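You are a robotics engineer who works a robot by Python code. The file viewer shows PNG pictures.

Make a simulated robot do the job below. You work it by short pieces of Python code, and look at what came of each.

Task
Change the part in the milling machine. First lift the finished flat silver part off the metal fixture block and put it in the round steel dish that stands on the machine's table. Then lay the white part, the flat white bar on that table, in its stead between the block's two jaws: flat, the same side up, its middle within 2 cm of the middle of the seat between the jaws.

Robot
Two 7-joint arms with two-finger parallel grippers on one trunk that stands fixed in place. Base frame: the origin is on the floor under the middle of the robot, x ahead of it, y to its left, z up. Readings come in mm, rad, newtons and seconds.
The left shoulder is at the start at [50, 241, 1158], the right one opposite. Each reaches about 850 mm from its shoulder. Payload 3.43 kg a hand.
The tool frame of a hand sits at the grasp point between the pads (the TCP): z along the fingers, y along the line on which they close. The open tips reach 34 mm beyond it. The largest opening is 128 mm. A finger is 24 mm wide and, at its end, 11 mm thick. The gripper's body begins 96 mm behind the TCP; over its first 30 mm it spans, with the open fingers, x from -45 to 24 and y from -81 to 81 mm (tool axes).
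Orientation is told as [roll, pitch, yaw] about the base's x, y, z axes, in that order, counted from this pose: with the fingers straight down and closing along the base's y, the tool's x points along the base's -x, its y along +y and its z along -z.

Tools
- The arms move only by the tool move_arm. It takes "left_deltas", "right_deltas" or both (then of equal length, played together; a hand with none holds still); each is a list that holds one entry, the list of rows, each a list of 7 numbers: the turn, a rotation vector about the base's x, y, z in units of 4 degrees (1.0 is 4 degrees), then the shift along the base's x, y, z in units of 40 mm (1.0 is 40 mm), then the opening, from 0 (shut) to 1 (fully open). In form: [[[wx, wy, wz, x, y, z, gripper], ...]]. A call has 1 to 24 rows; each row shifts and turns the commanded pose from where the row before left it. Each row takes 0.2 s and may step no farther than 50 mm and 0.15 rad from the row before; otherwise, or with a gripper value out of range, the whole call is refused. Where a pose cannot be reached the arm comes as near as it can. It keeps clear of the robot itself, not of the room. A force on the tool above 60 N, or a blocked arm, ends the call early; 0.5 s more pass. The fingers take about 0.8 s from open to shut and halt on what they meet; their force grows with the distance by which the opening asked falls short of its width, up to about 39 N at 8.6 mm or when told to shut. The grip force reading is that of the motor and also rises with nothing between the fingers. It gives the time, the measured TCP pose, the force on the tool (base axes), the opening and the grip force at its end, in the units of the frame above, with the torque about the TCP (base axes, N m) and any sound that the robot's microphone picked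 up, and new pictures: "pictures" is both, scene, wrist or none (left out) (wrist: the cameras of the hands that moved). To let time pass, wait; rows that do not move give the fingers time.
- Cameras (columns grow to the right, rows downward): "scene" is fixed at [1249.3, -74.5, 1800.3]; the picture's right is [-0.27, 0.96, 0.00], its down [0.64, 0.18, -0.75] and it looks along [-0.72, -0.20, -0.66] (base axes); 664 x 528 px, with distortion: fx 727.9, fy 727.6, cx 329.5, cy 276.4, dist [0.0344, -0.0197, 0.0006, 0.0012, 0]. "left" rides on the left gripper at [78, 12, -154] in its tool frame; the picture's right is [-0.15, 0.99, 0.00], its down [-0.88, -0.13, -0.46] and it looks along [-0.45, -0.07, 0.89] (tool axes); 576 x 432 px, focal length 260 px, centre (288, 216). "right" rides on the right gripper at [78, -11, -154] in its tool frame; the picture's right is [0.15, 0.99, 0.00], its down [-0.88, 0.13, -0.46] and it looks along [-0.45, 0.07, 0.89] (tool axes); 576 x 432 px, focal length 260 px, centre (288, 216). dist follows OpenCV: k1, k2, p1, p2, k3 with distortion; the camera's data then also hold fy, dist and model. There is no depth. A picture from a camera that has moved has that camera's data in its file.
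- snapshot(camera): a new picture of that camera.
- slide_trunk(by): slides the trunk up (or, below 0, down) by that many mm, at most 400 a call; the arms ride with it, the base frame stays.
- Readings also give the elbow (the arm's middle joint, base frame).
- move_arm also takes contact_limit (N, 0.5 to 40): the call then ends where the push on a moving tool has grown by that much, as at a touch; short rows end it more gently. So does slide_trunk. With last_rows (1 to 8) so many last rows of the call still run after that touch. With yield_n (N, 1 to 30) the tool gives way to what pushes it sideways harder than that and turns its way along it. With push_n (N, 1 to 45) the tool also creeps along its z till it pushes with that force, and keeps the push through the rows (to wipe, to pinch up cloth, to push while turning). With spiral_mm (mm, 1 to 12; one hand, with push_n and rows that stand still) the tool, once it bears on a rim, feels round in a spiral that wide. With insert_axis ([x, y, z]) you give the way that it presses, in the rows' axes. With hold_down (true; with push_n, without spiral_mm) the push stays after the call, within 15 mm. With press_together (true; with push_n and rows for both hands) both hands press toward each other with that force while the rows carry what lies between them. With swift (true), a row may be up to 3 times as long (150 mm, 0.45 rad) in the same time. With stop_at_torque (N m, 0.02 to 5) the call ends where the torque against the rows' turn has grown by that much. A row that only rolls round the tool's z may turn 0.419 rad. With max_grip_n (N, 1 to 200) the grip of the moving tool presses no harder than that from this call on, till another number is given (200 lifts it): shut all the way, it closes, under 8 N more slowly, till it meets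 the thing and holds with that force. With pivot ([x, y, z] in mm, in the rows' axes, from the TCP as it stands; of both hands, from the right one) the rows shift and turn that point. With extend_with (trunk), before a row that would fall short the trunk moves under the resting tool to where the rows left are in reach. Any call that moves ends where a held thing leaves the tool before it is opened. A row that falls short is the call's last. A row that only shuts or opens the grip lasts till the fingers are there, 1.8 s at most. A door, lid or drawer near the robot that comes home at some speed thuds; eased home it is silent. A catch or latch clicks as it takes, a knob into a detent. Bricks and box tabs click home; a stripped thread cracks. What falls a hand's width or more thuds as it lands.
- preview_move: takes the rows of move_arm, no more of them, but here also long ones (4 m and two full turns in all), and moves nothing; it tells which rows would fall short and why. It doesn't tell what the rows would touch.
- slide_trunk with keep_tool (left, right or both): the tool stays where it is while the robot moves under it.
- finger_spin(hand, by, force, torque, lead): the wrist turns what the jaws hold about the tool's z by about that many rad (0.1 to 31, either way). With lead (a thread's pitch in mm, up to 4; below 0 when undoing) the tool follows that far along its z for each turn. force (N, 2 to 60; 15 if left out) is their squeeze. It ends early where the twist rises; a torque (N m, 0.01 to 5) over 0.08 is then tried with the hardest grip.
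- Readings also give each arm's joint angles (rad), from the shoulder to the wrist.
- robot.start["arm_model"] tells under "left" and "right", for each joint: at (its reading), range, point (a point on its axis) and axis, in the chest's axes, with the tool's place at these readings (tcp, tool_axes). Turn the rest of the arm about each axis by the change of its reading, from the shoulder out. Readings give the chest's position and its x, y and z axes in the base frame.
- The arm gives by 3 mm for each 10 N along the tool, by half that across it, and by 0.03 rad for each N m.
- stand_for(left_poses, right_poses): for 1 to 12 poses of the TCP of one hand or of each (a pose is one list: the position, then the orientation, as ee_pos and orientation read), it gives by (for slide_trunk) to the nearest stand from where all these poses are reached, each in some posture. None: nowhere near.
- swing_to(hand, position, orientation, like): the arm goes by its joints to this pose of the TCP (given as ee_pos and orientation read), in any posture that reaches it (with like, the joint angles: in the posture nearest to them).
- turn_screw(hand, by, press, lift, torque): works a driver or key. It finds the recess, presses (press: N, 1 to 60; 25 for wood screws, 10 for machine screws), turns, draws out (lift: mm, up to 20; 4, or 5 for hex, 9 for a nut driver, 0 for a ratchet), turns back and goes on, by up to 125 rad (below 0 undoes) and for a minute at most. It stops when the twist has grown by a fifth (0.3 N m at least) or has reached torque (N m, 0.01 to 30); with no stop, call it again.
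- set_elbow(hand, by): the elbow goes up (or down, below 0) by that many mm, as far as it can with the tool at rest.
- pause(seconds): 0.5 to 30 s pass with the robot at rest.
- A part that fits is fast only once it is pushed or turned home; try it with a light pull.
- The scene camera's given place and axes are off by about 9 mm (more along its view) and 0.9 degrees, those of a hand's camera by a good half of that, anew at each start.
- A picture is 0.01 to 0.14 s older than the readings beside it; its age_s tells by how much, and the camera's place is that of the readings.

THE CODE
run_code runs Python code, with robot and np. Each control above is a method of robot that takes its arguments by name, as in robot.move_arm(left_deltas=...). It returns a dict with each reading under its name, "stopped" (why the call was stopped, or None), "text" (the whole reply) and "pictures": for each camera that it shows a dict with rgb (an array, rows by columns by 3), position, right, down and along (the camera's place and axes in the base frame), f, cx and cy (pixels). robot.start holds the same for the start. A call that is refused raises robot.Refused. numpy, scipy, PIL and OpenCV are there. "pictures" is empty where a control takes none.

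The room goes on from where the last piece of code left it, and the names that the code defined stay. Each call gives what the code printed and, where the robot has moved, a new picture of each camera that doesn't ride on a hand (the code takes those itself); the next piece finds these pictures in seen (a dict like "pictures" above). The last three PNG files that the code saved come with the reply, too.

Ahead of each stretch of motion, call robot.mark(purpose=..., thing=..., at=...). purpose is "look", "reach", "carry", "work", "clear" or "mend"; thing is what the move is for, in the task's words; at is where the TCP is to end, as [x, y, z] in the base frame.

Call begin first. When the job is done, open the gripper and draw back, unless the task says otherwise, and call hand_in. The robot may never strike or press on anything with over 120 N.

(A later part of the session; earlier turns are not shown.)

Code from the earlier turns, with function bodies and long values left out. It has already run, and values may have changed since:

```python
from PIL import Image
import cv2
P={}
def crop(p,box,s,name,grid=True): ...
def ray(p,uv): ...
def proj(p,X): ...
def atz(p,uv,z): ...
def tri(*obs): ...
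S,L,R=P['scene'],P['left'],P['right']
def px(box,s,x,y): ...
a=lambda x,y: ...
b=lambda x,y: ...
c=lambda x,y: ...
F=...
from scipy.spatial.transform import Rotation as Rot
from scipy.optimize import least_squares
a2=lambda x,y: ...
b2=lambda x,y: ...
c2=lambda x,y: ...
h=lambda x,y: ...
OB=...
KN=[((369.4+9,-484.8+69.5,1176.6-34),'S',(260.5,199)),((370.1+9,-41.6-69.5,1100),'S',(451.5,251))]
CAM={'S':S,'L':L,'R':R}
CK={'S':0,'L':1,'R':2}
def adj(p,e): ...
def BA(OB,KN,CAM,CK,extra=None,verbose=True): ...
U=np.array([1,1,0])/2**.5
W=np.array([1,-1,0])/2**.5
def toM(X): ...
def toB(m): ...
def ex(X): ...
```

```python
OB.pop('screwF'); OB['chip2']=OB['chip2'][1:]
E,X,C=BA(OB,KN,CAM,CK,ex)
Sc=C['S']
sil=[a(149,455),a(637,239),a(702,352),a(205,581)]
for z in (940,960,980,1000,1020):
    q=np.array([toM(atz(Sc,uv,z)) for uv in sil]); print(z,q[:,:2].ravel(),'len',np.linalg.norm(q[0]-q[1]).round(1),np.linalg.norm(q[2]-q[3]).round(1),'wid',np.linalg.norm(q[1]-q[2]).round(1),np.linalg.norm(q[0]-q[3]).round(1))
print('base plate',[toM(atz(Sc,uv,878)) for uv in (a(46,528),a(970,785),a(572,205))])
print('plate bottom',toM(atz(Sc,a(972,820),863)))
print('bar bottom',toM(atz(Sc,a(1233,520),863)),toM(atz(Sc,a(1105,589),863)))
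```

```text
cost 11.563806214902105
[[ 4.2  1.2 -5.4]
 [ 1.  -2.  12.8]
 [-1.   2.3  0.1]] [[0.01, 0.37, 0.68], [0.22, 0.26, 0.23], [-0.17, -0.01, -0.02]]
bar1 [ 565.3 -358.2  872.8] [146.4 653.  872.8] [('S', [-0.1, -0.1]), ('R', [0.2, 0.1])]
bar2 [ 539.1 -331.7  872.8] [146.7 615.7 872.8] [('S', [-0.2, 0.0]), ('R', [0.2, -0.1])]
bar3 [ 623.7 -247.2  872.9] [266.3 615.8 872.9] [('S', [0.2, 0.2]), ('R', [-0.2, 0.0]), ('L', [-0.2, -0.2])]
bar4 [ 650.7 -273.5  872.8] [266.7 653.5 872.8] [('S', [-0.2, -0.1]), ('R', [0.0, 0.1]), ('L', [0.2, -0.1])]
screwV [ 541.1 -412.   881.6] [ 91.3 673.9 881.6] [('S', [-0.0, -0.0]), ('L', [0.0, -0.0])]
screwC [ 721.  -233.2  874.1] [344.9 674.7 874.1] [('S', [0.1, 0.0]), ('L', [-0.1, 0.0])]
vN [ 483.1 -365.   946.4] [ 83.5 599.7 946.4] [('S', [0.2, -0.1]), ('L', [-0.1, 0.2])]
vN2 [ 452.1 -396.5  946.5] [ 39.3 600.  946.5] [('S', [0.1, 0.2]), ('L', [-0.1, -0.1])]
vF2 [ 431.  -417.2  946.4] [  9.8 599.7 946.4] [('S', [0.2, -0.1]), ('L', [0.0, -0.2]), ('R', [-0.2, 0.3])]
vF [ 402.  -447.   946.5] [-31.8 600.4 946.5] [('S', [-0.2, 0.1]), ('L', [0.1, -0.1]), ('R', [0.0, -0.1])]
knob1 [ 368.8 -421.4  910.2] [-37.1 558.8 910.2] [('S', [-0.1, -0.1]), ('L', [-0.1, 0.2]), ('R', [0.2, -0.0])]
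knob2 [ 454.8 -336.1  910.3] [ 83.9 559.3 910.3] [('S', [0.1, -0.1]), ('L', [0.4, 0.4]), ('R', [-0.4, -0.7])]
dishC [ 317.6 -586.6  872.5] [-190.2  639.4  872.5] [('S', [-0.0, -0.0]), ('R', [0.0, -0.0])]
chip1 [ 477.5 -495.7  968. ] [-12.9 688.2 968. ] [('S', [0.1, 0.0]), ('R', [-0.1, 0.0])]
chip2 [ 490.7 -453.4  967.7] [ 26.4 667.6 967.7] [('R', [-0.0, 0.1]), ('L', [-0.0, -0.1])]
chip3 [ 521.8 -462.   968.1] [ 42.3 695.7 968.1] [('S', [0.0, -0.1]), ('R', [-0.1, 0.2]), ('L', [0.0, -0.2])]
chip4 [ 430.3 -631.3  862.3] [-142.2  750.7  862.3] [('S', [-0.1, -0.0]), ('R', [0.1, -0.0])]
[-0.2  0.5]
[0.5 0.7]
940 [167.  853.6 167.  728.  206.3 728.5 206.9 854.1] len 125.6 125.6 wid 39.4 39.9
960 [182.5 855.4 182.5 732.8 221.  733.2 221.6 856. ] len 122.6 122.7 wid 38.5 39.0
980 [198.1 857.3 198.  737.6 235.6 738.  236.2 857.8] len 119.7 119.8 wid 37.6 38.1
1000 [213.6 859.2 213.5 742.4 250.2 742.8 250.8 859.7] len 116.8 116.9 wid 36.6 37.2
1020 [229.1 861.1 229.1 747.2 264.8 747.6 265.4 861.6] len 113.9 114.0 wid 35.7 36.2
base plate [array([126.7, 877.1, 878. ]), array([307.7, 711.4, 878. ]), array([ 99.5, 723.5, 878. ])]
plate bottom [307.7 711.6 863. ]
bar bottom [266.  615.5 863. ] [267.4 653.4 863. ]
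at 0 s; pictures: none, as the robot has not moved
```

```python
Lc,Rc=C['L'],C['R']
jw=[a(155,285),a(487,148),a(292,567),a(640,415),a(725,563),a(366,735)]
for z in (965,970,975,980): print(z,np.array([toM(atz(Sc,uv,z))[:2] for uv in jw]).ravel())
# dish circles
def fitcirc(obs,x0):
    def r(x): return [np.linalg.norm(atz(p,uv,x[2])[:2]-x[:2])-x[3] for p,uv in obs]
    s=least_squares(r,x0); return s.x,np.abs(s.fun).max()
rim=[(Sc,a2(*q)) for q in [(262,203),(380,140),(490,123),(640,165),(718,250),(724,310),(635,425),(520,470),(420,486),(300,476),(215,435),(177,380)]]+[(Rc,b2(*q)) for q in [(460,130),(300,205),(205,340),(177,480),(215,660),(370,845),(570,910),(760,850),(862,705),(886,530),(850,380),(700,195)]]
flo=[(Sc,a2(*q)) for q in [(228,375),(300,285),(440,235),(560,243),(640,272)]]+[(Rc,b2(*q)) for q in [(540,215),(380,270),(278,470),(300,640),(420,790),(600,848),(780,760),(843,570),(800,390),(690,260)]]
print('rim',fitcirc(rim,[317,-586,900,85]));print('floor',fitcirc(flo,[317,-586,870,70]))
# table ends / door
print('table right end',toM(atz(Rc,h(337,68),863)),toM(atz(Rc,h(80,343),863)))
print('table left end',toM(atz(Lc,h(617,646),863)))
for z in (850,880,900,920,950):
    print(z,'sill S',toM(atz(Sc,a2(915,165),z)),toM(atz(Sc,a2(725,228),z)),'L',toM(atz(Lc,h(0,88),z)),toM(atz(Lc,h(706,545),z)),toM(atz(Lc,h(630,552),z)),'R',toM(atz(Rc,h(640,0),z)),toM(atz(Rc,h(905,500),z)))
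```

```text
965 [140.6 838.4 142.  754.2 231.6 838.4 233.6 754.3 280.1 754.2 280.2 839.8]
970 [144.8 839.  146.1 755.3 235.2 839.  237.2 755.4 283.4 755.3 283.5 840.3]
975 [148.9 839.6 150.3 756.4 238.9 839.5 240.8 756.4 286.7 756.4 286.8 840.9]
980 [153.1 840.1 154.4 757.5 242.5 840.1 244.4 757.5 290.  757.5 290.2 841.5]
rim (array([ 316.7, -586.3,  902. ,   74.1]), np.float64(3.520266185164715))
floor (array([ 317.4, -587.1,  872.5,   64.1]), np.float64(1.3142085363959595))
table right end [-301.1  665.   863. ] [-300.7 1018.7  863. ]
table left end [511.7 587.7 863. ]
850 sill S [-237.3  479.7  850. ] [-239.4  539.8  850. ] L [-156.7  424.1  850. ] [504.1 428.6 850. ] [446.4 482.2 850. ] R [-201.7  459.5  850. ] [341.1 464.1 850. ]
880 sill S [-203.5  494.   880. ] [-205.5  552.3  880. ] L [-132.4  410.5  880. ] [481.9 414.6 880. ] [428.2 464.5 880. ] R [-198.   465.7  880. ] [310.9 470.1 880. ]
900 sill S [-180.9  503.5  900. ] [-182.9  560.5  900. ] L [-116.2  401.4  900. ] [467.1 405.3 900. ] [416.1 452.7 900. ] R [-195.6  469.9  900. ] [290.7 474.  900. ]
920 sill S [-158.4  513.1  920. ] [-160.3  568.8  920. ] L [-100.   392.3  920. ] [452.3 396.  920. ] [404.1 440.9 920. ] R [-193.2  474.   920. ] [270.5 478.  920. ]
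950 sill S [-124.5  527.4  950. ] [-126.4  581.3  950. ] L [-75.7 378.6 950. ] [430.1 382.1 950. ] [385.9 423.1 950. ] R [-189.6  480.3  950. ] [240.3 484.  950. ]
at 0 s; pictures: none, as the robot has not moved
```

```python
g=S['rgb'].astype(float).mean(2)
pts=[]
app=np.array([(575,0),(576,100),(575,200),(572,350),(563,500),(540,640),(505,745),(468,815),(430,852)])/3
for v in range(4,282,8):
    u0=np.interp(v,app[:,1],app[:,0]); i=int(round(u0))
    seg=g[v,i-4:i+5]; k=seg.argmin()
    pts.append((i-4+k,v))
print(pts)
im=np.array(Image.fromarray(S['rgb']).resize((664*2,528*2),Image.BICUBIC)).copy()
for u,v in pts: cv2.circle(im,(int(u*2+1),int(v*2+1)),2,(255,0,0),-1)
for u0 in (105,123,217):
  for tl in (None,0,15,):
    def r(x):
        t=x[3] if tl is None else np.radians(tl)
        c0=toB([u0,x[0],x[1]]); n=-W*np.cos(t)+np.array([0,0,np.sin(t)])
        out=[]
        for uv in pts:
            o,d=ray(Sc,uv); Xp=o+d*((c0-o)@n)/(d@n)
            e=Xp-c0; Xc=c0+e/np.linalg.norm(e)*x[2]
            out.append(np.linalg.norm(e)-x[2])
        return out
    s=least_squares(r,[750,1500,250,0.2]); print(u0,tl,s.x[:3],np.degrees(s.x[3]).round(1),np.abs(s.fun).max().round(1))
Image.fromarray(im).save('a.png')
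print(toM(Sc['position']))
for nm,uv in dict(drill=c2(497,838),tool2=c2(238,1280),tool3=c2(160,1385),nut3=c2(100,1310),cov=c2(180,787),cov2=c2(365,720)).items():
    o,d=ray(Sc,uv); o=toM(o); d=toM(d)
    print(nm,[o+d*(u-o[0])/d[0] for u in (115,217,300,400,500,600)])
```

```text
[(np.int64(190), 4), (np.int64(190), 12), (np.int64(190), 20), (np.int64(191), 28), (np.int64(191), 36), (np.int64(191), 44), (np.int64(191), 52), (np.int64(191), 60), (np.int64(191), 68), (np.int64(191), 76), (np.int64(191), 84), (np.int64(190), 92), (np.int64(190), 100), (np.int64(190), 108), (np.int64(189), 116), (np.int64(189), 124), (np.int64(189), 132), (np.int64(188), 140), (np.int64(187), 148), (np.int64(186), 156), (np.int64(184), 164), (np.int64(184), 172), (np.int64(183), 180), (np.int64(181), 188), (np.int64(179), 196), (np.int64(178), 204), (np.int64(177), 212), (np.int64(174), 220), (np.int64(172), 228), (np.int64(169), 236), (np.int64(167), 244), (np.int64(164), 252), (np.int64(160), 260), (np.int64(156), 268), (np.int64(150), 276)]
105 None [1126.5 2580.7 1085.1] 13.8 0.0
105 0 [ 860.6 1911.4  555.8] 11.5 1.5
105 15 [1105.9 2441.5  986.3] 11.5 0.0
123 None [1120.2 2554.8 1053.3] 13.9 0.0
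123 0 [ 934.8 2255.3  845.2] 11.5 0.0
123 15 [1080.8 2347.7  909.9] 11.5 0.0
217 None [1096.6 2458.9  917. ] 13.9 0.0
217 0 [ 872.  1894.8  470.8] 11.5 1.3
217 15 [1121.1 2498.3  950. ] 11.5 0.0
[ 837.   934.8 1803. ]
drill [array([ 115. ,  853.1, 1009.1]), array([ 217. ,  864.6, 1121.2]), array([ 300. ,  874. , 1212.5]), array([ 400. ,  885.3, 1322.5]), array([ 500. ,  896.6, 1432.4]), array([ 600. ,  908. , 1542.4])]
tool2 [array([115. , 985.2, 837. ]), array([217. , 978.1, 973.5]), array([ 300. ,  972.3, 1084.5]), array([ 400. ,  965.3, 1218.3]), array([ 500. ,  958.3, 1352.1]), array([ 600. ,  951.3, 1485.9])]
tool3 [array([ 115. , 1023.8,  797.6]), array([ 217. , 1011.2,  939.6]), array([ 300. , 1001. , 1055.2]), array([ 400. ,  988.7, 1194.5]), array([ 500. ,  976.3, 1333.7]), array([ 600.,  964., 1473.])]
nut3 [array([ 115. , 1030.2,  854.7]), array([ 217. , 1016.8,  988.7]), array([ 300. , 1005.8, 1097.7]), array([ 400. ,  992.6, 1229. ]), array([ 500. ,  979.3, 1360.4]), array([ 600. ,  966.1, 1491.7])]
cov [array([ 115. ,  941.9, 1088.6]), array([ 217. ,  940.9, 1189.5]), array([ 300. ,  940.1, 1271.6]), array([ 400. ,  939.1, 1370.6]), array([ 500. ,  938.1, 1469.5]), array([ 600. ,  937.1, 1568.5])]
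cov2 [array([ 115. ,  882.5, 1086.9]), array([ 217. ,  889.9, 1188.1]), array([ 300. ,  895.9, 1270.4]), array([ 400. ,  903.1, 1369.6]), array([ 500. ,  910.4, 1468.7]), array([ 600. ,  917.6, 1567.9])]
at 0 s; pictures: a.png
```

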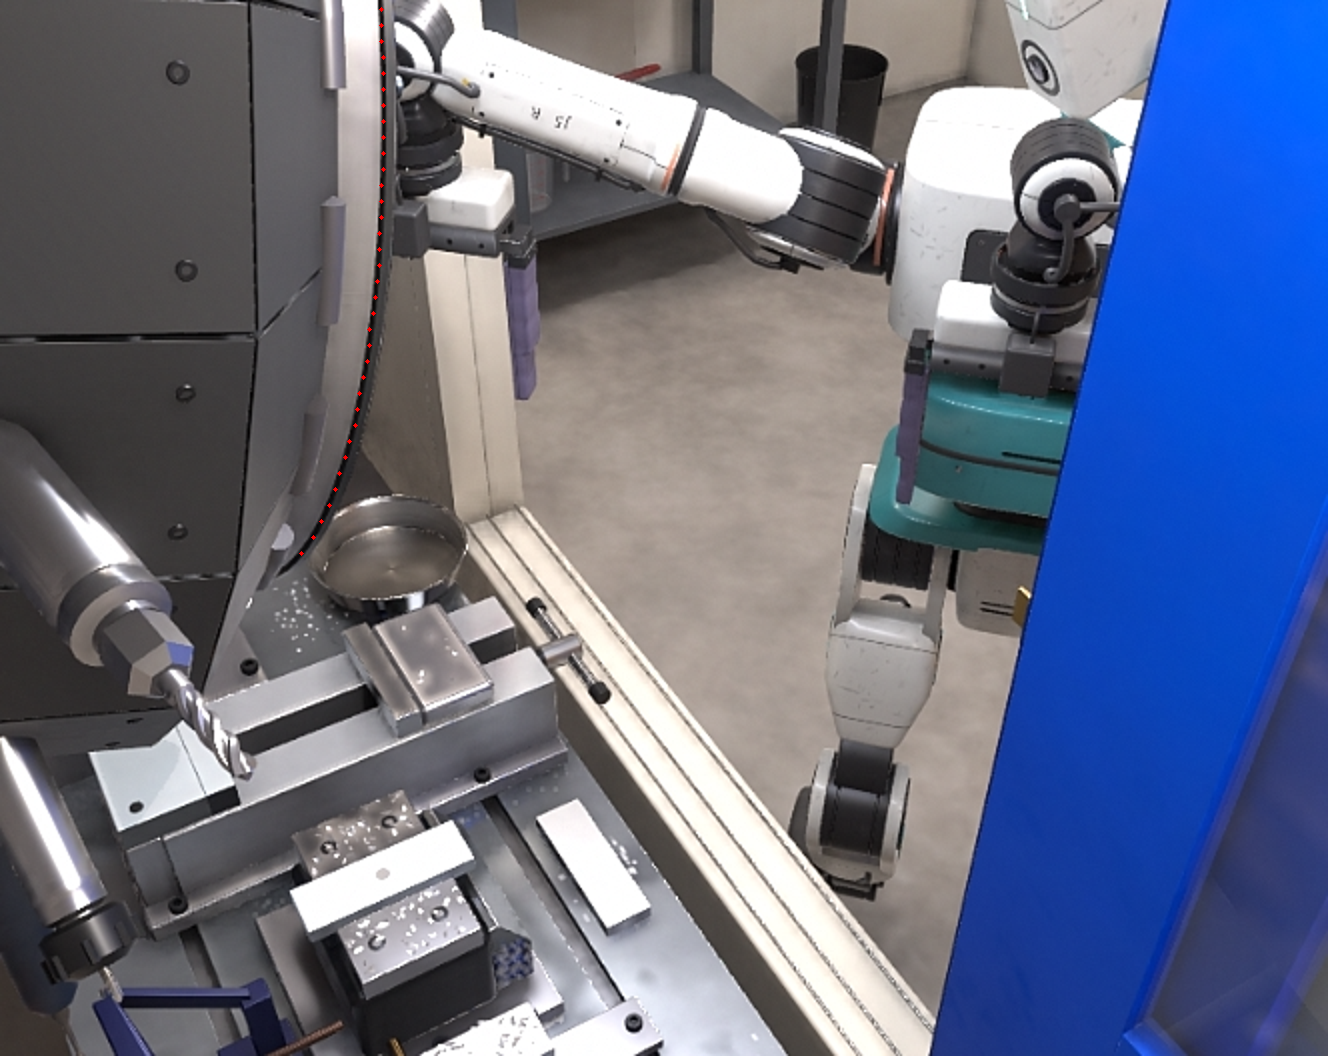

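```python
pts=np.array(pts,float)
th=np.linspace(0,2*np.pi,3000)
def ring(u0,w0,z0,Rr,t):
    c0=toB([u0,w0,z0]); e2=W*np.sin(t)+np.array([0,0,np.cos(t)])
    return c0+Rr*(np.outer(np.cos(th),U)+np.outer(np.sin(th),e2))
for u0 in (115,217,300):
  for tl in (0,5,10,15,20):
    def r(x):
        Xr=ring(u0,*x,np.radians(tl)); ok=((Xr-Sc['position'])@Sc['along'])/np.linalg.norm(Xr-Sc['position'],axis=1)>0.7
        if ok.sum()<3: return np.ones(len(pts))*500
        uv=proj(Sc,Xr[ok]); out=[]
        for p_ in pts:
            d=np.linalg.norm(uv-p_,axis=1);i=min(d.argmin(),len(uv)-2); t_=uv[i+1]-uv[i]; t_/=np.linalg.norm(t_)
            e=p_-uv[i]; out.append(t_[0]*e[1]-t_[1]*e[0] if d.min()<5 else d.min())
        return np.array(out)
    best=None
    for z0 in (1450,1550,1650):
      for w0 in (760,800,840):
        s=least_squares(r,[w0,z0,280],diff_step=1e-4)
        if best is None or s.cost<best.cost: best=s
    s=best
    print(u0,tl,s.x,'rms',np.sqrt((s.fun**2).mean()).round(2),'bottom w,z',(s.x[0]-s.x[2]*np.sin(np.radians(tl))).round(),(s.x[1]-s.x[2]*np.cos(np.radians(tl))).round())
```

```text
115 0 [ 861.1 1906.7  545.7] rms 1.08 bottom w,z 861.0 1361.0
115 5 [ 929.  2131.3  717.9] rms 1.5 bottom w,z 866.0 1416.0
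115 10 [ 943.5 2060.4  662.4] rms 11.54 bottom w,z 828.0 1408.0
115 15 [ 989.3 2089.   704.1] rms 18.4 bottom w,z 807.0 1409.0
115 20 [ 884.6 1693.2  660.1] rms 26.62 bottom w,z 659.0 1073.0
217 0 [ 871.4 1891.5  468.2] rms 1.08 bottom w,z 871.0 1423.0
217 5 [ 929.9 2085.3  616.8] rms 1.5 bottom w,z 876.0 1471.0
217 10 [ 947.  2041.9  582.2] rms 10.93 bottom w,z 846.0 1468.0
217 15 [ 974.4 2024.8  589.8] rms 18.8 bottom w,z 822.0 1455.0
217 20 [ 880.1 1676.2  573.4] rms 26.73 bottom w,z 684.0 1137.0
300 0 [ 879.9 1879.6  405.5] rms 1.08 bottom w,z 880.0 1474.0
300 5 [ 930.5 2047.3  534.1] rms 1.5 bottom w,z 884.0 1515.0
300 10 [ 932.  1962.5  467. ] rms 12.76 bottom w,z 851.0 1503.0
300 15 [ 923.5 1854.8  423.8] rms 21.32 bottom w,z 814.0 1446.0
300 20 [ 894.7 1716.7  483.8] rms 26.71 bottom w,z 729.0 1262.0
at 0 s; pictures: none, as the robot has not moved
```

```python
R0=np.diag([-1.,1,-1])
def ori2R(o): return Rot.from_euler('xyz',o).as_matrix()@R0
def R2ori(Rm): return Rot.from_matrix(Rm@R0.T).as_euler('xyz')
def YT(yaw,tilt): return ori2R([0,-np.radians(tilt),np.radians(yaw)])
def ortho(p,o,e1,e2,r1,r2,s):
    A,B=np.meshgrid(np.arange(r1[0],r1[1],1/s),np.arange(r2[0],r2[1],1/s))
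    Xs=o+A[...,None]*e1+B[...,None]*e2
    uv=proj(p,Xs.reshape(-1,3)).reshape(*A.shape,2).astype(np.float32)
    im=cv2.remap(p['rgb'],uv[...,0],uv[...,1],cv2.INTER_CUBIC).copy()
    for x in range(int(np.ceil(r1[0]/10))*10,int(r1[1]),10):
        Xp=int((x-r1[0])*s); cv2.line(im,(Xp,0),(Xp,8),(255,0,0),1); cv2.putText(im,str(x),(Xp-10,20),0,0.36,(255,255,0),1)
        for y in range(int(np.ceil(r2[0]/10))*10,int(r2[1]),10): cv2.circle(im,(Xp,int((y-r2[0])*s)),1,(255,0,0),-1)
    for y in range(int(np.ceil(r2[0]/10))*10,int(r2[1]),10):
        Yp=int((y-r2[0])*s); cv2.line(im,(0,Yp),(8,Yp),(255,0,0),1); cv2.putText(im,str(y),(10,Yp+4),0,0.36,(255,255,0),1)
    return im
st=robot.start
ims=[]
for p,hn in((L,'left'),(R,'right')):
    Rm=ori2R(st[hn+'_orientation']);t=np.array(st[hn+'_ee_pos'])
    ims.append(np.hstack([ortho(p,t+Rm[:,1]*sy*64,Rm[:,0],Rm[:,2],(-35,35),(-20,50),7) for sy in(-1,1)]))
Image.fromarray(np.vstack(ims)).save('a.png')
def row(p0,Ra,p1,Rb,g): return list(np.degrees(Rot.from_matrix(Rb@Ra.T).as_rotvec())/4)+list((np.array(p1)-p0)/40)+[g]
p0=np.array(st['right_ee_pos']);Ra=ori2R(st['right_orientation'])
for tl in (20,23,25,28):
    Rb=YT(-45,tl); p1=toB([217,797.7,980])-Rb[:,2]*34
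    r=robot.preview_move(right_deltas=[[row(p0,Ra,p1+[0,0,40],Rb,.5),[0,0,0,0,0,-1,.5]]]); print(tl,p1,r['text'])
```

```text
20 [ 709.3 -402.4 1011.9] right hand would fall short: row 1, 2 (row 1: joint 7 at its end (1 is at the shoulder); short by 90.0 mm and 0.209 rad; the last pose is in reach with the trunk moved by 50.0 mm; with extend_with the robot looks for a place from which the rows are in reach)
23 [ 708.1 -401.2 1011.3] right hand would fall short: row 1, 2 (row 1: joint 7 at its end (1 is at the shoulder); short by 83.0 mm and 0.192 rad; another posture of the arm reaches the last pose; with extend_with the robot looks for a place from which the rows are in reach)
25 [ 707.3 -400.5 1010.8] right hand would fall short: row 1, 2 (row 1: joint 7 at its end (1 is at the shoulder); short by 78.0 mm and 0.175 rad; another posture of the arm reaches the last pose; with extend_with the robot looks for a place from which the rows are in reach)
28 [ 706.2 -399.3 1010. ] right hand would fall short: row 1, 2 (row 1: the arm would meet the other arm; short by 82.0 mm and 0.209 rad; another posture of the arm reaches the last pose; with extend_with the robot looks for a place from which the rows are in reach)
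at 0 s; pictures: scene, a.png
```

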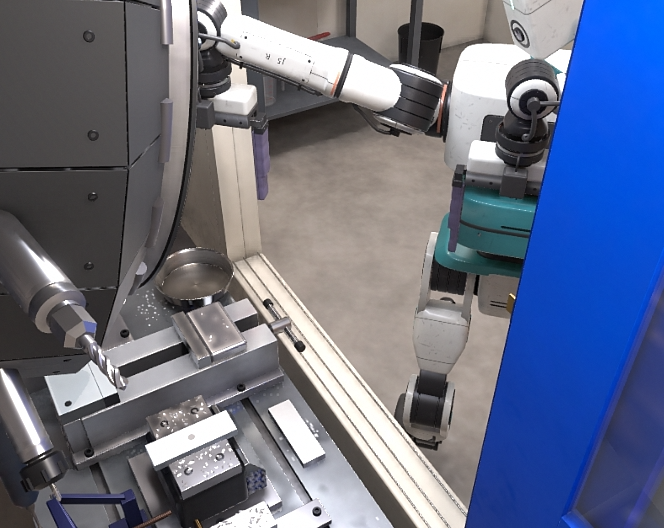

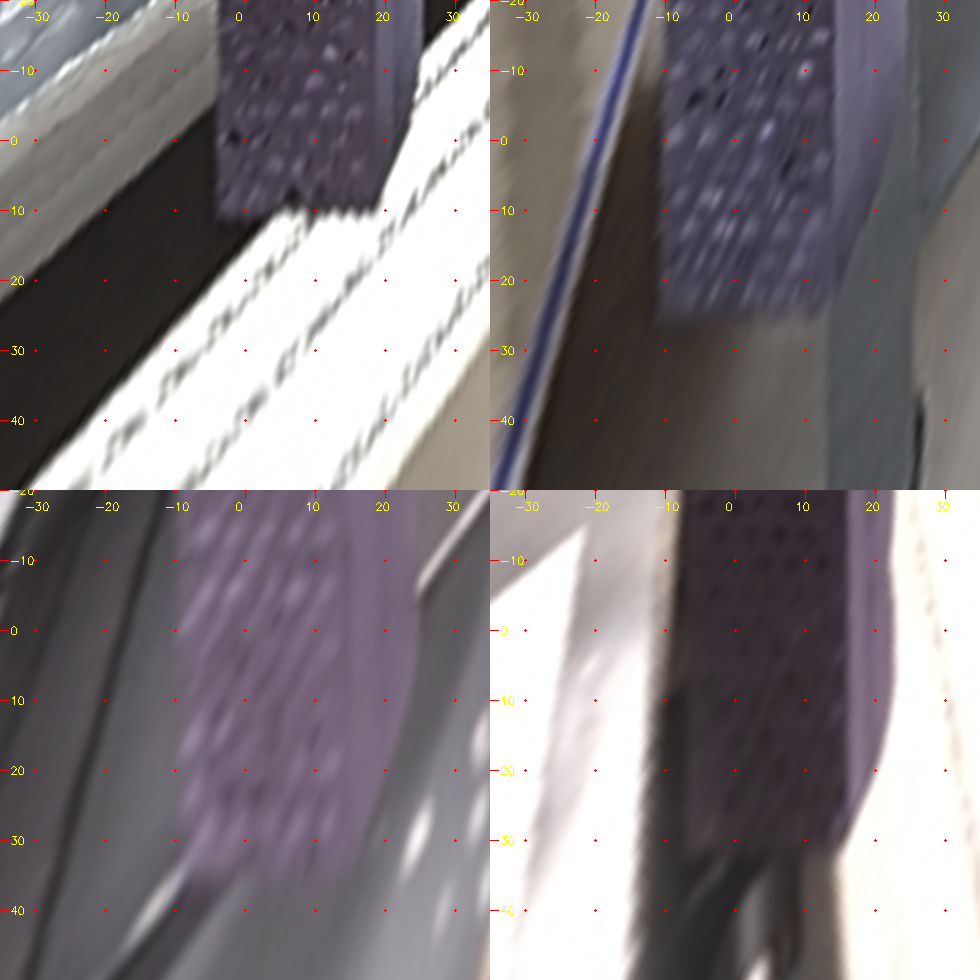

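```python
def HT(head,tilt):  # fingers lean toward heading, camera on top
    return ori2R([0,np.radians(tilt),np.radians(head+180)])
def tcp_for(tipM,Rm): return toB(tipM)-Rm[:,2]*34
def chain(p0,Ra,wps):
    rows=[]
    for p1,Rb,g_ in wps:
        rows.append(row(p0,Ra,p1,Rb,g_));p0,Ra=np.array(p1),Rb
    return rows
for tl in (21,23,25,28):
    Rs=HT(-45,tl);Rd=HT(-65,tl);Rw=HT(45,tl)
    wps=[(tcp_for([217,790,1040],Rs),Rs,.5),(tcp_for([217,800,980],Rs),Rs,.5),(tcp_for([217,800,1030],Rs),Rs,.3),
      (tcp_for([-190,639,1020],Rd),Rd,.3),(tcp_for([-190,639,880],Rd),Rd,.3),(tcp_for([-190,639,1020],Rd),Rd,.4),
      (tcp_for([206,634,1000],Rw),Rw,.5),(tcp_for([206,634,872],Rw),Rw,.5),(tcp_for([206,634,1020],Rw),Rw,.3),
      (tcp_for([217,800,1020],Rs),Rs,.3),(tcp_for([217,800,980],Rs),Rs,.3)]
    r=robot.preview_move(right_deltas=[chain(p0,Ra,wps)]); print(tl,r['text'],r.keys())
```

```text
21 right hand would fall short: row 1, 2, 3, 10 (row 1: the arm is stretched; short by 9.0 mm and 0.052 rad; the last pose is in reach with the trunk moved by 50.0 mm; with extend_with the robot looks for a place from which the rows are in reach) dict_keys(['stopped', 'text', 'right hand would fall short', 'pictures'])
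23 right hand would fall short: row 3 (row 3: the arm is stretched; short by 11.0 mm and 0.0 rad; another posture of the arm reaches the last pose; with extend_with the robot looks for a place from which the rows are in reach) dict_keys(['stopped', 'text', 'right hand would fall short', 'pictures'])
25 every row is in reach dict_keys(['stopped', 'text', 'every row is in reach', 'pictures'])
28 every row is in reach dict_keys(['stopped', 'text', 'every row is in reach', 'pictures'])
at 0 s; pictures: scene
```

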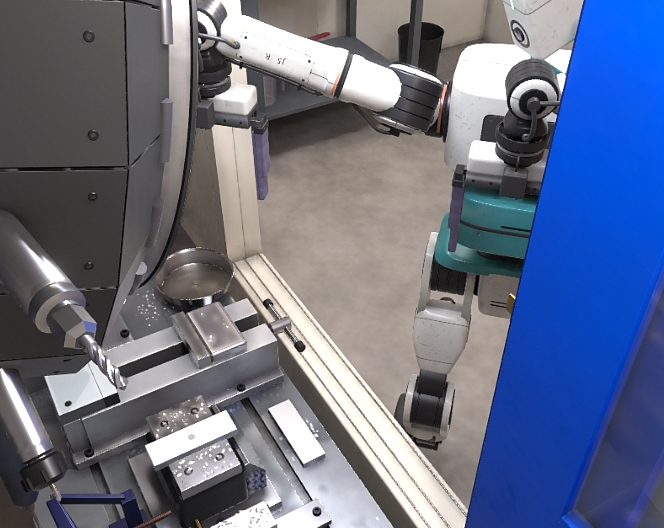

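```python
from scipy.spatial.transform import Slerp
from scipy.interpolate import make_interp_spline
last=robot.start; HIST=[]
def cur(): return np.array(last['right_ee_pos'],float),ori2R(last['right_orientation'])
CMD={'p':cur()[0],'R':cur()[1],'g':1.0}
def plan(ctrl,Rb,g1,n,rot=(0,1),gr=(0,1),acc=0.2):
    """Bezier through control points (TCP, base), trapezoid speed"""
    Pn=np.array([CMD['p']]+[np.array(c_,float) for c_ in ctrl])
    def bez(t):
        Q=Pn.copy()
        while len(Q)>1: Q=Q[:-1]*(1-t)+Q[1:]*t
        return Q[0]
    D=np.array([bez(t) for t in np.linspace(0,1,400)]); sl=np.r_[0,np.cumsum(np.linalg.norm(np.diff(D,axis=0),axis=1))]+np.linspace(0,1e-6,400); sl/=sl[-1]
    tm=(np.arange(n)+.5)/n; v=np.minimum(1,np.minimum(tm,1-tm)/acc) if acc>0 else np.ones(n); s=np.cumsum(v)/v.sum(); s=np.clip(s,0,1)
    sp=Slerp([0,1],Rot.from_matrix([CMD['R'],Rb]))
    out=[]
    for si in s:
        p_=np.array([np.interp(si,sl,D[:,k]) for k in range(3)])
        out.append((p_,sp(np.clip((si-rot[0])/(rot[1]-rot[0]),0,1)).as_matrix(),float(CMD['g']+(g1-CMD['g'])*np.clip((si-gr[0])/(gr[1]-gr[0]),0,1))))
    return out
def rows_of(wps):
    rows=chain(CMD['p'],CMD['R'],wps); A=np.array(rows)
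    print('max step mm',(np.linalg.norm(A[:,3:6],axis=1).max()*40).round(1),'rad',np.radians(np.linalg.norm(A[:,:3],axis=1).max()*4).round(3))
    return [[float(x) for x in r_] for r_ in rows]
def tipM(): p_,R_=cur(); return toM(p_+R_[:,2]*34)
def go(wps,**kw):
    global last
    r=robot.move_arm(right_deltas=[rows_of(wps)],**kw); last=r; HIST.append(r)
    CMD.update(p=wps[-1][0],R=wps[-1][1],g=wps[-1][2])
    if r['stopped']: CMD.update(p=cur()[0],R=cur()[1])
    print('\n'.join(l for l in r['text'].split('\n') if not l.startswith('left_') and not l.startswith('chest axes'))); print('stopped',r['stopped'],'tipM',tipM(),'err',cur()[0]-wps[-1][0])
    return r
def snap(name,cam='right',s=2):
    p_=robot.snapshot(camera=cam)['pictures'][cam]; p_['tcp'],p_['Rm']=cur(); p_['open']=last['right_opening']; P[name]=p_
    Image.fromarray(p_['rgb']).resize((p_['rgb'].shape[1]*s,p_['rgb'].shape[0]*s),Image.LANCZOS).save(name+'.png'); return p_
Rs=HT(-45,25)
w1=plan([tcp_for([150,745,1085],Rs)],Rs,0.55,22,acc=0.18)
print(robot.preview_move(right_deltas=[rows_of(w1)])['text'])
robot.mark(purpose='reach',thing='finished flat silver part',at=[float(x) for x in tcp_for([217,800,981],Rs)])
go(w1); snap('r1')
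```

```text
max step mm 15.0 rad 0.132
right hand would fall short: row 10, 11, 12, 13, 14, 15, 16, 17, 18, 19, 20, 21 (row 10: the arm would meet the robot's body; short by 13.0 mm and 0.122 rad; another posture of the arm reaches the last pose; with extend_with the robot looks for a place from which the rows are in reach)
max step mm 15.0 rad 0.132
t: 2.9
right_ee_pos: [470.6, -455.1, 1151.0]
right_orientation: [-0.14, 0.159, 0.902]
right_ft_force: [-0.2, 0.1, -0.6]
right_moment: [0.0, 0.01, -0.01]
right_opening: 102.3
right_grasp_force: 0.1
right_joint angles: [1.991, -0.326, 1.457, 1.351, 1.138, 1.691, 1.105]
right_elbow: [322.9, -159.1, 1280.3]
right hand out of reach, approached as far as the arm can: row 10 (row 10: the arm would meet the robot's body; short by 14.0 mm and 0.122 rad)
right joints allow a turn about the tool's z of: [0.0, 0.0]
trunk travel left (down, up): [-330.0, 71.0]
chest position: [-1.0, -0.4, 1156.9]
stopped None tipM [   6.2  659.9 1117.8] err [-152.1  -44.5   35.2]
at 3 s; pictures: scene, r1.png
```

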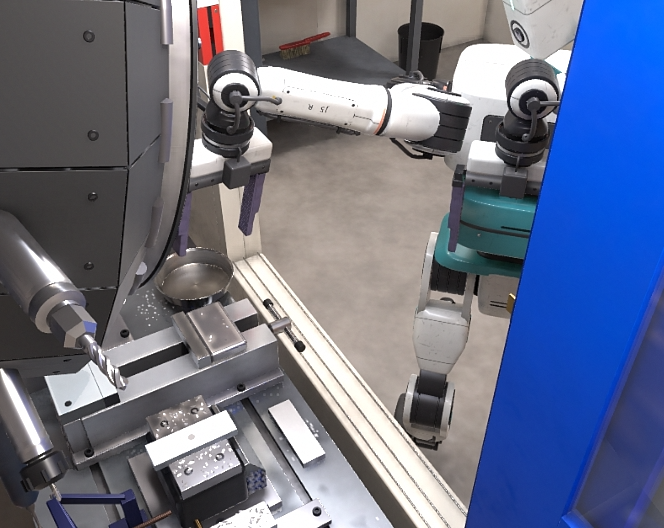

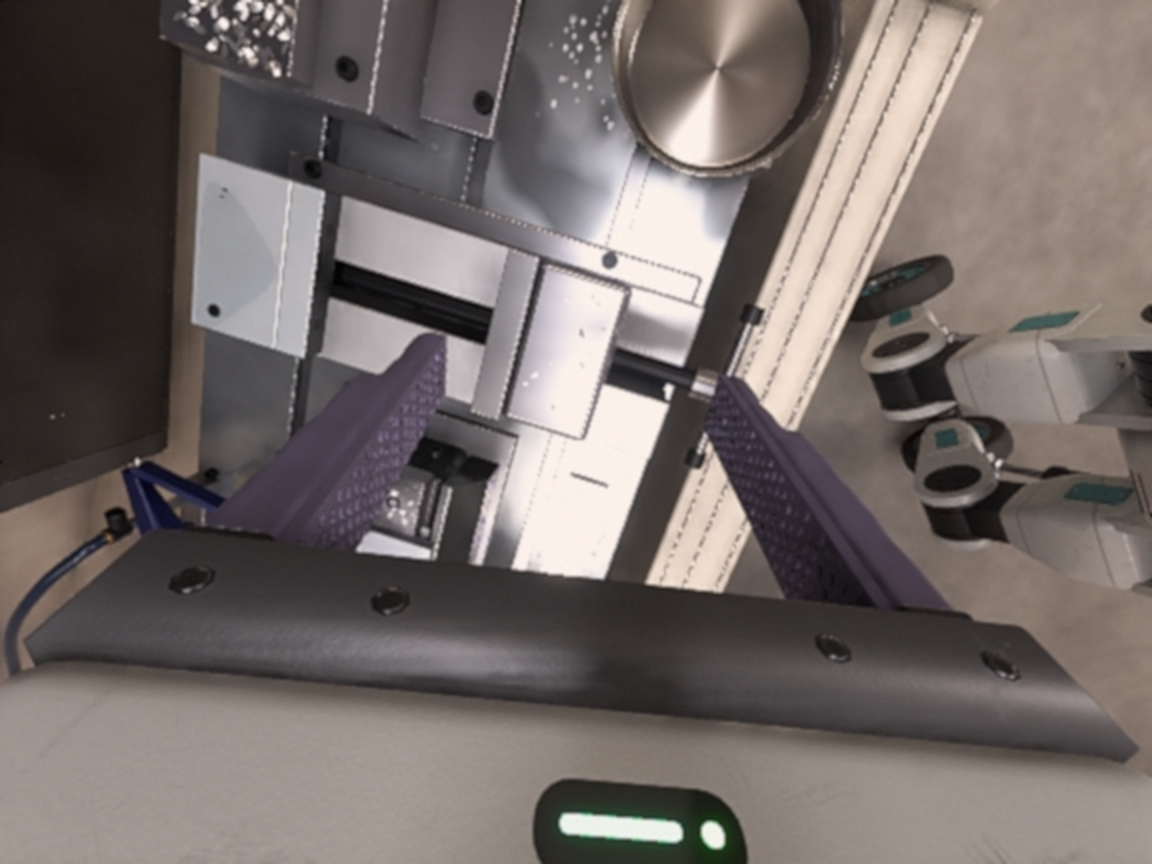

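```python
CMD.update(p=cur()[0],R=cur()[1],g=last['right_opening']/128)
def pv(wps):
    t=robot.preview_move(right_deltas=[[[float(x) for x in r_] for r_ in chain(CMD['p'],CMD['R'],wps)]])['text']; return t
_go=go
def go(wps,**kw):
    t=pv(wps)
    if 'every row is in reach' not in t: raise RuntimeError(t)
    r=_go(wps,**kw)
    if 'out of reach' in r['text']: CMD.update(p=cur()[0],R=cur()[1]); raise RuntimeError('fell short')
    return r
for tgt in ([150,745,1085],[200,770,1070],[217,790,1040]):
  for rot in ((0,1),(0.2,1),(0.4,1)):
    w=plan([tcp_for(tgt,Rs)],Rs,0.55,18,rot=rot,acc=0.18); print(tgt,rot,pv(w))
for u_ in (200,300,400,500):
    o,d=ray(Sc,(u_,0));o=toM(o);d=toM(d); print([o+d*(w_-o[1])/d[1] for w_ in (520,451)])
```

```text
[150, 745, 1085] (0, 1) right hand would fall short: row 2, 3, 4, 5, 6, 7, 8, 9, 10, 11, 12, 13, 14, 15, 16, 17 (row 2: the arm would meet the robot's body; short by 5.0 mm and 0.052 rad; another posture of the arm reaches the last pose; with extend_with the robot looks for a place from which the rows are in reach)
[150, 745, 1085] (0.2, 1) every row is in reach
[150, 745, 1085] (0.4, 1) every row is in reach
[200, 770, 1070] (0, 1) right hand would fall short: row 2, 3, 4, 5, 6, 7, 8, 9, 10, 11, 12, 13, 14, 15, 16, 17 (row 2: the arm would meet the other arm; short by 7.0 mm and 0.052 rad; another posture of the arm reaches the last pose; with extend_with the robot looks for a place from which the rows are in reach)
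[200, 770, 1070] (0.2, 1) right hand would fall short: row 10, 11, 12, 13, 14, 15, 16, 17 (row 10: the arm would meet the other arm; short by 13.0 mm and 0.105 rad; another posture of the arm reaches the last pose; with extend_with the robot looks for a place from which the rows are in reach)
[200, 770, 1070] (0.4, 1) every row is in reach
[217, 790, 1040] (0, 1) right hand would fall short: row 2, 3, 4, 5, 6, 7, 8, 9, 10, 11, 12, 13, 14, 15, 16, 17 (row 2: the arm would meet the other arm; short by 8.0 mm and 0.052 rad; another posture of the arm reaches the last pose; with extend_with the robot looks for a place from which the rows are in reach)
[217, 790, 1040] (0.2, 1) every row is in reach
[217, 790, 1040] (0.4, 1) every row is in reach
[array([-298.9,  520. , 1356.5]), array([-487.8,  451. , 1282.2])]
[array([  49.8,  520. , 1469.1]), array([ -81.1,  451. , 1413.5])]
[array([ 257.6,  520. , 1535.9]), array([ 161.2,  451. , 1491.5])]
[array([ 395.2,  520. , 1580. ]), array([ 321.8,  451. , 1542.9])]
at 3 s; pictures: scene
```

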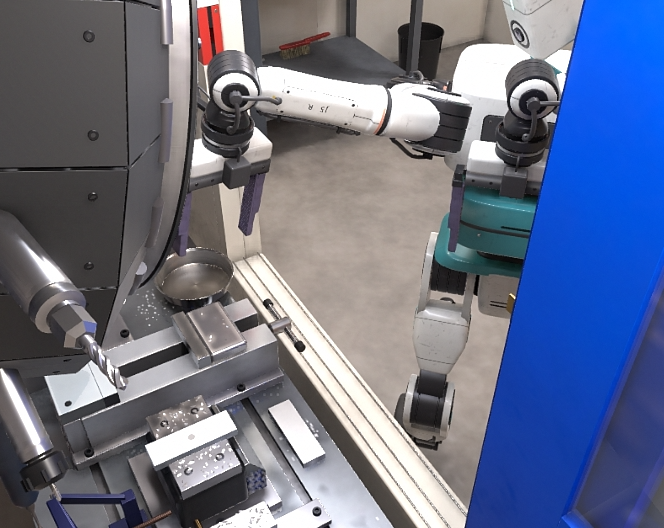

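```python
Rd=HT(-65,25);Rw=HT(45,25)
w=plan([tcp_for([170,755,1075],Rs)],Rs,0.55,16,rot=(0.25,1),acc=0.15); print(pv(w)); rows_of(w)
rest=[(tcp_for([217,795,1020],Rs),Rs,.5),(tcp_for([217,800,980],Rs),Rs,.5),(tcp_for([217,800,1020],Rs),Rs,.3),
      (tcp_for([-190,639,1020],Rd),Rd,.3),(tcp_for([-190,639,880],Rd),Rd,.3),(tcp_for([-190,639,1020],Rd),Rd,.4),
      (tcp_for([206,634,1000],Rw),Rw,.5),(tcp_for([206,634,872],Rw),Rw,.5),(tcp_for([206,634,1020],Rw),Rw,.3),
      (tcp_for([217,800,1020],Rs),Rs,.3),(tcp_for([217,800,980],Rs),Rs,.3)]
print(pv(w[1::2]+rest))
```

```text
right hand would fall short: row 7, 8, 9, 10, 11, 12, 13, 14, 15 (row 7: the arm would meet the other arm; short by 3.0 mm and 0.035 rad; another posture of the arm reaches the last pose; with extend_with the robot looks for a place from which the rows are in reach)
max step mm 13.6 rad 0.141
right hand would fall short: row 4, 5, 6, 7, 8, 9, 10, 11, 12, 13, 14, 15, 16, 17, 18, 19 (row 4: the arm would meet the other arm; short by 17.0 mm and 0.175 rad; another posture of the arm reaches the last pose; with extend_with the robot looks for a place from which the rows are in reach)
at 3 s; pictures: scene
```

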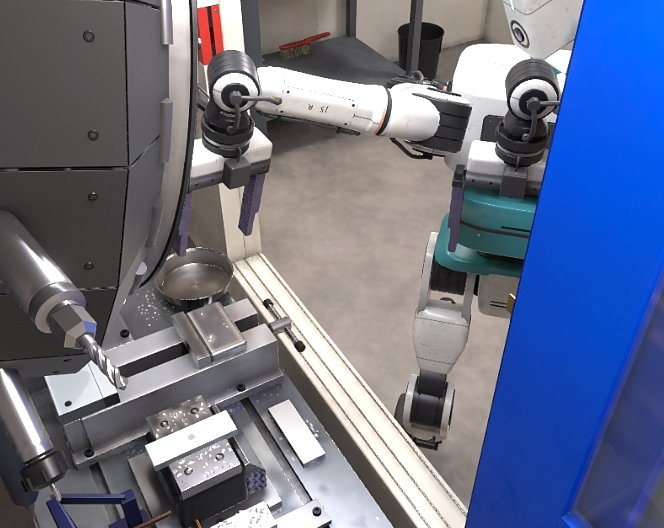

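```python
robot.mark(purpose='mend',thing='finished flat silver part',at=[float(x) for x in cur()[0]])
last=robot.set_elbow(hand='right',by=120)
print('\n'.join(l for l in last['text'].split('\n') if not l.startswith('left_')))
CMD.update(p=cur()[0],R=cur()[1])
w=plan([tcp_for([170,755,1075],Rs)],Rs,0.55,14,acc=0.2); print(pv(w)); rows_of(w)
print(pv(w[1::2]+rest))
```

```text
t: 3.4
right_ee_pos: [470.4, -455.1, 1151.1]
right_orientation: [-0.141, 0.159, 0.901]
right_ft_force: [0.1, -0.4, -0.1]
right_moment: [0.0, 0.01, 0.02]
right_opening: 102.3
right_grasp_force: 0.1
right_joint angles: [1.991, -0.326, 1.457, 1.353, 1.138, 1.693, 1.105]
right_elbow: [322.9, -159.1, 1280.3]
right hand out of reach, approached as far as the arm can: row 1
trunk travel left (down, up): [-330.0, 71.0]
chest position: [-1.1, -0.4, 1156.9]
chest axes: [[1.0, 0.0, 0.0], [0.0, 1.0, 0.0], [0.0, 0.0, 1.0]]
right hand would fall short: row 2, 3, 4, 5, 6, 7, 8, 9, 10, 11, 12, 13, 14 (row 2: the arm would meet the robot's body; short by 9.0 mm and 0.07 rad; another posture of the arm reaches the last pose; with extend_with the robot looks for a place from which the rows are in reach)
max step mm 16.6 rad 0.128
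right hand would fall short: row 1, 2, 3, 4, 5, 6, 7, 8, 9, 10, 11, 12, 13, 14, 15, 16, 17, 18 (row 1: the arm would meet the other arm; short by 11.0 mm and 0.087 rad; another posture of the arm reaches the last pose; with extend_with the robot looks for a place from which the rows are in reach)
at 3 s; pictures: scene
```

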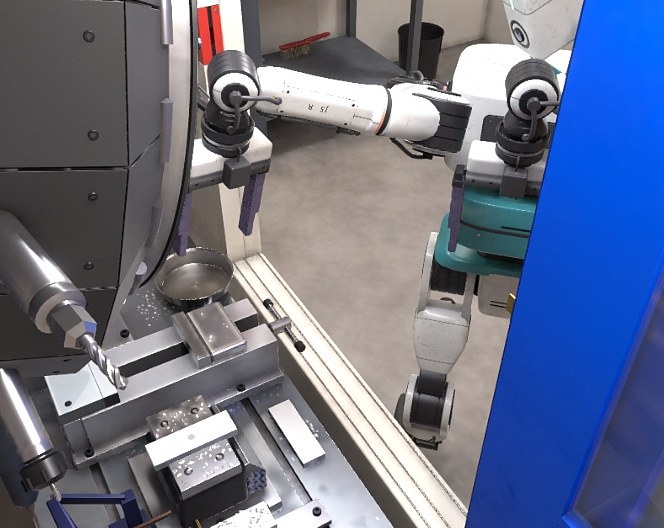

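```python
AM=robot.start['arm_model']['right']
def fk(q):
    T=np.eye(4);pts_=[]
    for i in range(7):
        pt=np.array(AM['point'][i]);ax=np.array(AM['axis'][i]);ax/=np.linalg.norm(ax)
        pts_.append((T@np.r_[pt,1])[:3])
        Ri=Rot.from_rotvec(ax*(q[i]-AM['at'][i])).as_matrix()
        Ti=np.eye(4);Ti[:3,:3]=Ri;Ti[:3,3]=pt-Ri@pt;T=T@Ti
    ch=np.array(last['chest position'])
    return (T@np.r_[AM['tcp'],1])[:3]+ch,T[:3,:3]@np.array(AM['tool_axes']).T,np.array(pts_)+ch
def swivel(pts_):
    s_,e_,w_=pts_[1],pts_[3],pts_[5];n=(w_-s_)/np.linalg.norm(w_-s_)
    up=np.array([0,0,1.])-n*n[2];up/=np.linalg.norm(up);lf=np.cross(up,n)
    return np.degrees(np.arctan2((e_-s_)@lf,(e_-s_)@up))
def ik(p_,R_,sw,q0):
    rg=np.array(AM['range'])
    def r(q):
        a_,b_,c_=fk(q);return np.r_[a_-p_,300*Rot.from_matrix(b_@R_.T).as_rotvec(),.3*(swivel(c_)-sw)]
    s=least_squares(r,q0,bounds=(rg[:,0],rg[:,1]));return s.x,s.cost
q0=np.array(last['right_joint angles']);f_=fk(q0);print(f_[0],R2ori(f_[1]).round(3).tolist(),f_[2][3],swivel(f_[2]))
pA=tcp_for([170,755,1075],Rs)
for sw in (20,0,-20):
    q1,c_=ik(pA,Rs,sw,q0);print(sw,q1.round(2).tolist(),c_)
    for t in np.linspace(0,1,6):
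        a_,b_,c_=fk(q0+(q1-q0)*t);print('  tip',toM(a_+b_[:,2]*34),'wrist',toM(c_[5]),'elbow',c_[3],toM(c_[3]))
q=q1
for p_,R_,_ in rest:
    q,c_=ik(p_,R_,0,q);print(q.round(2).tolist(),round(c_,2),toM(fk(q)[2][3]),toM(fk(q)[2][5]))
```

```text
[ 468.5 -454.8 1150.5] [-0.141, 0.157, 0.901] [ 321.9 -161.1 1281.3] 86.53606669948452
20 [2.28, -0.1, 2.57, 0.98, 0.31, 1.03, 0.44] 3.9148729241385842
  tip [   5.1  658.2 1117.3] wrist [  42.1  615.9 1381.4] elbow [ 321.9 -161.1 1281.3] [ 113.7  341.6 1281.3]
  tip [   1.6  674.9 1087.1] wrist [  54.8  641.1 1349.7] elbow [ 319.4 -174.9 1294.4] [ 102.2  349.5 1294.4]
  tip [  15.5  694.3 1064.2] wrist [  76.4  655.6 1324.3] elbow [ 315.4 -187.8 1307.1] [  90.2  355.8 1307.1]
  tip [  48.6  716.1 1051.2] wrist [ 105.   659.8 1309.2] elbow [ 310.1 -199.9 1319.8] [  77.9  360.6 1319.8]
  tip [ 101.1  737.8 1052.9] wrist [ 137.6  654.6 1307.1] elbow [ 303.4 -211.3 1332.4] [  65.1  363.9 1332.4]
  tip [ 170.  755. 1075.] wrist [ 169.9  641.1 1319.8] elbow [ 295.3 -222.  1345. ] [  51.9  365.8 1345. ]
0 [2.28, -0.1, 2.57, 0.98, 0.31, 1.03, 0.44] 38.67873306119196
  tip [   5.1  658.2 1117.3] wrist [  42.1  615.9 1381.4] elbow [ 321.9 -161.1 1281.3] [ 113.7  341.6 1281.3]
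  tip [   1.6  674.9 1087.1] wrist [  54.8  641.2 1349.7] elbow [ 319.4 -174.9 1294.4] [ 102.1  349.5 1294.4]
  tip [  15.4  694.3 1064.1] wrist [  76.4  655.7 1324.3] elbow [ 315.4 -187.9 1307.2] [  90.2  355.9 1307.2]
  tip [  48.5  716.1 1051.2] wrist [ 105.   659.9 1309.2] elbow [ 310.1 -200.  1319.8] [  77.8  360.7 1319.8]
  tip [ 101.   737.8 1052.9] wrist [ 137.5  654.7 1307.1] elbow [ 303.4 -211.4 1332.4] [  65.1  364.  1332.4]
  tip [ 169.9  755.1 1075. ] wrist [ 169.8  641.2 1319.8] elbow [ 295.3 -222.1 1345. ] [  51.8  365.9 1345. ]
-20 [2.28, -0.1, 2.57, 0.98, 0.31, 1.03, 0.44] 109.40832108997736
  tip [   5.1  658.2 1117.3] wrist [  42.1  615.9 1381.4] elbow [ 321.9 -161.1 1281.3] [ 113.7  341.6 1281.3]
  tip [   1.6  674.9 1087.1] wrist [  54.8  641.2 1349.7] elbow [ 319.4 -174.9 1294.4] [ 102.1  349.5 1294.4]
  tip [  15.4  694.3 1064.1] wrist [  76.3  655.7 1324.3] elbow [ 315.4 -188.  1307.2] [  90.1  356.  1307.2]
  tip [  48.5  716.2 1051.2] wrist [ 104.9  660.  1309.2] elbow [ 310.1 -200.1 1319.8] [  77.8  360.8 1319.8]
  tip [ 101.   737.9 1052.9] wrist [ 137.3  654.8 1307.2] elbow [ 303.4 -211.6 1332.4] [  65.   364.2 1332.4]
  tip [ 169.8  755.2 1075.1] wrist [ 169.6  641.4 1319.9] elbow [ 295.3 -222.3 1345. ] [  51.7  366.  1345. ]
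[1.95, 0.02, 2.57, 0.48, 0.3, 1.17, 0.57] 42.26 [  60.   424.7 1256.3] [ 216.8  681.  1264.8]
[1.9, 0.02, 2.57, 0.51, 0.31, 1.08, 0.57] 43.45 [  64.   427.7 1240.5] [ 216.9  686.  1224.8]
[1.92, 0.04, 2.57, 0.39, 0.29, 1.2, 0.57] 42.24 [  56.   432.6 1245.7] [ 216.8  685.9 1264.8]
[2.97, 0.16, 2.32, 2.08, -0.27, 0.42, 0.52] 0.05 [-135.6  298.3 1453.3] [-151.   531.9 1264.7]
[2.69, 0.45, 2.42, 2.14, 1.25, -0.13, -0.97] 0.0 [-145.2  403.1 1396.3] [-151.   531.8 1124.7]
[2.97, 0.17, 2.32, 2.08, 2.86, -0.42, -2.61] 0.33 [-136.   298.7 1453.2] [-150.4  532.2 1264.3]
[2.34, -0.07, 2.57, 1.39, 0.99, 1.09, -1.63] 30.55 [  36.9  362.6 1361.3] [  91.7  634.2 1244.8]
[2.09, -0.08, 2.57, 1.43, 1.26, 0.95, -1.87] 41.95 [  69.5  392.9 1294.7] [  91.7  634.3 1116.8]
[2.38, -0.07, 2.57, 1.37, 0.95, 1.12, -1.59] 29.1 [  31.5  358.7 1368.7] [  91.7  634.2 1264.8]
[1.92, 0.04, 2.57, 0.39, 0.29, 1.2, 0.57] 42.24 [  56.   432.6 1245.7] [ 216.8  685.9 1264.8]
[1.9, 0.02, 2.57, 0.51, 0.31, 1.08, 0.57] 43.45 [  64.   427.7 1240.5] [ 216.9  686.  1224.8]
at 3 s; pictures: none, as the robot has not moved
```

```python
q1,c_=ik(pA,Rs,42,q0);print(q1.round(2).tolist(),c_)
for t in np.linspace(0,1,6):
    a_,b_,c_=fk(q0+(q1-q0)*t);print('  tip',toM(a_+b_[:,2]*34),'elbow',c_[3])
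robot.mark(purpose='reach',thing='finished flat silver part',at=[float(x) for x in tcp_for([217,800,981],Rs)])
last=robot.swing_to(hand='right',position=[float(x) for x in pA],orientation=[float(x) for x in R2ori(Rs)],like=[float(x) for x in q1])
print('\n'.join(l for l in last['text'].split('\n') if not l.startswith('left_')))
CMD.update(p=cur()[0],R=cur()[1]); print(tipM())
snap('r2'); print(pv(rest))
```

```text
[2.21, -0.18, 2.36, 0.98, 0.56, 1.07, 0.33] 1.3495478768753717e-26
  tip [   5.1  658.2 1117.3] elbow [ 321.9 -161.1 1281.3]
  tip [  11.3  678.3 1093.9] elbow [ 319.8 -170.1 1291.1]
  tip [  30.4  699.4 1075.5] elbow [ 316.9 -178.5 1300.7]
  tip [  63.6  720.6 1064.2] elbow [ 313.3 -186.4 1310.3]
  tip [ 110.7  740.  1062.8] elbow [ 309.  -193.6 1319.9]
  tip [ 170.  755. 1075.] elbow [ 303.9 -200.4 1329.5]
t: 5.5
right_ee_pos: [643.9, -403.6, 1105.6]
right_orientation: [0.001, 0.434, 2.357]
right_ft_force: [0.1, -0.3, -0.1]
right_moment: [0.01, 0.02, -0.02]
right_opening: 102.3
right_grasp_force: 0.0
right_joint angles: [2.201, -0.194, 2.323, 0.993, 0.609, 1.075, 0.298]
right_elbow: [306.1, -194.7, 1329.6]
trunk travel left (down, up): [-330.0, 71.0]
chest position: [-1.1, -0.4, 1157.9]
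chest axes: [[1.0, 0.0, 0.0001], [0.0, 1.0, 0.0], [-0.0001, 0.0, 1.0]]
[ 169.9  755.  1074.8]
every row is in reach
at 5 s; pictures: scene, r2.png
```

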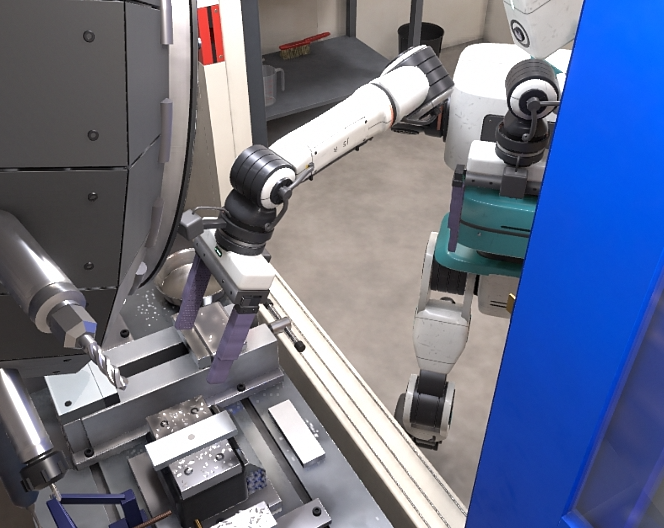

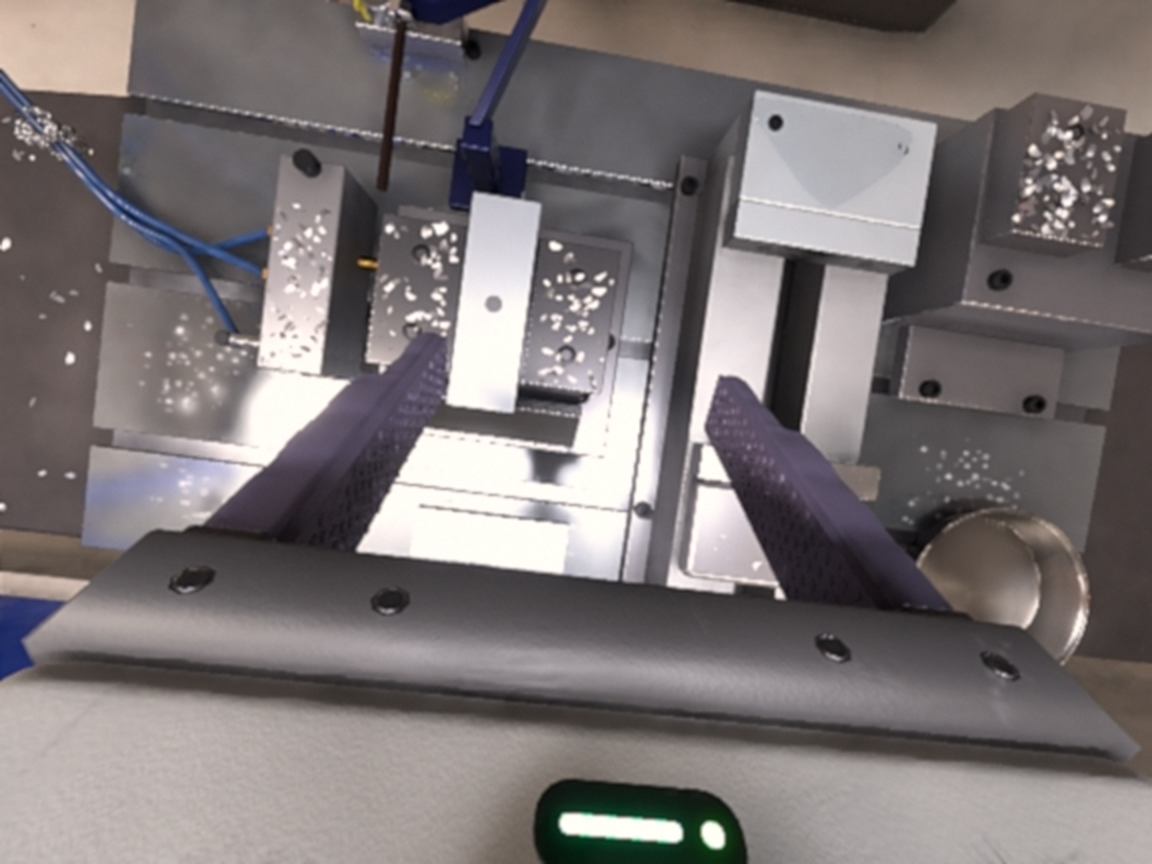

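```python
def snapavg(name,cam='right',n=6):
    p_=snap(name,cam); p_['rgb']=np.mean([p_['rgb']]+[robot.snapshot(camera=cam)['pictures'][cam]['rgb'] for _ in range(n-1)],0).round().astype(np.uint8); return p_
R2=snapavg('r2');S2=snapavg('s2','scene');R1=P['r1']
crop(R2,(170,80,330,220),8,'a.png')
crop(S2,(135,385,255,505),10,'b.png')
crop(S2,(160,190,300,400),6,'c.png')
```

```text
at 5 s; pictures: a.png, b.png, c.png
```

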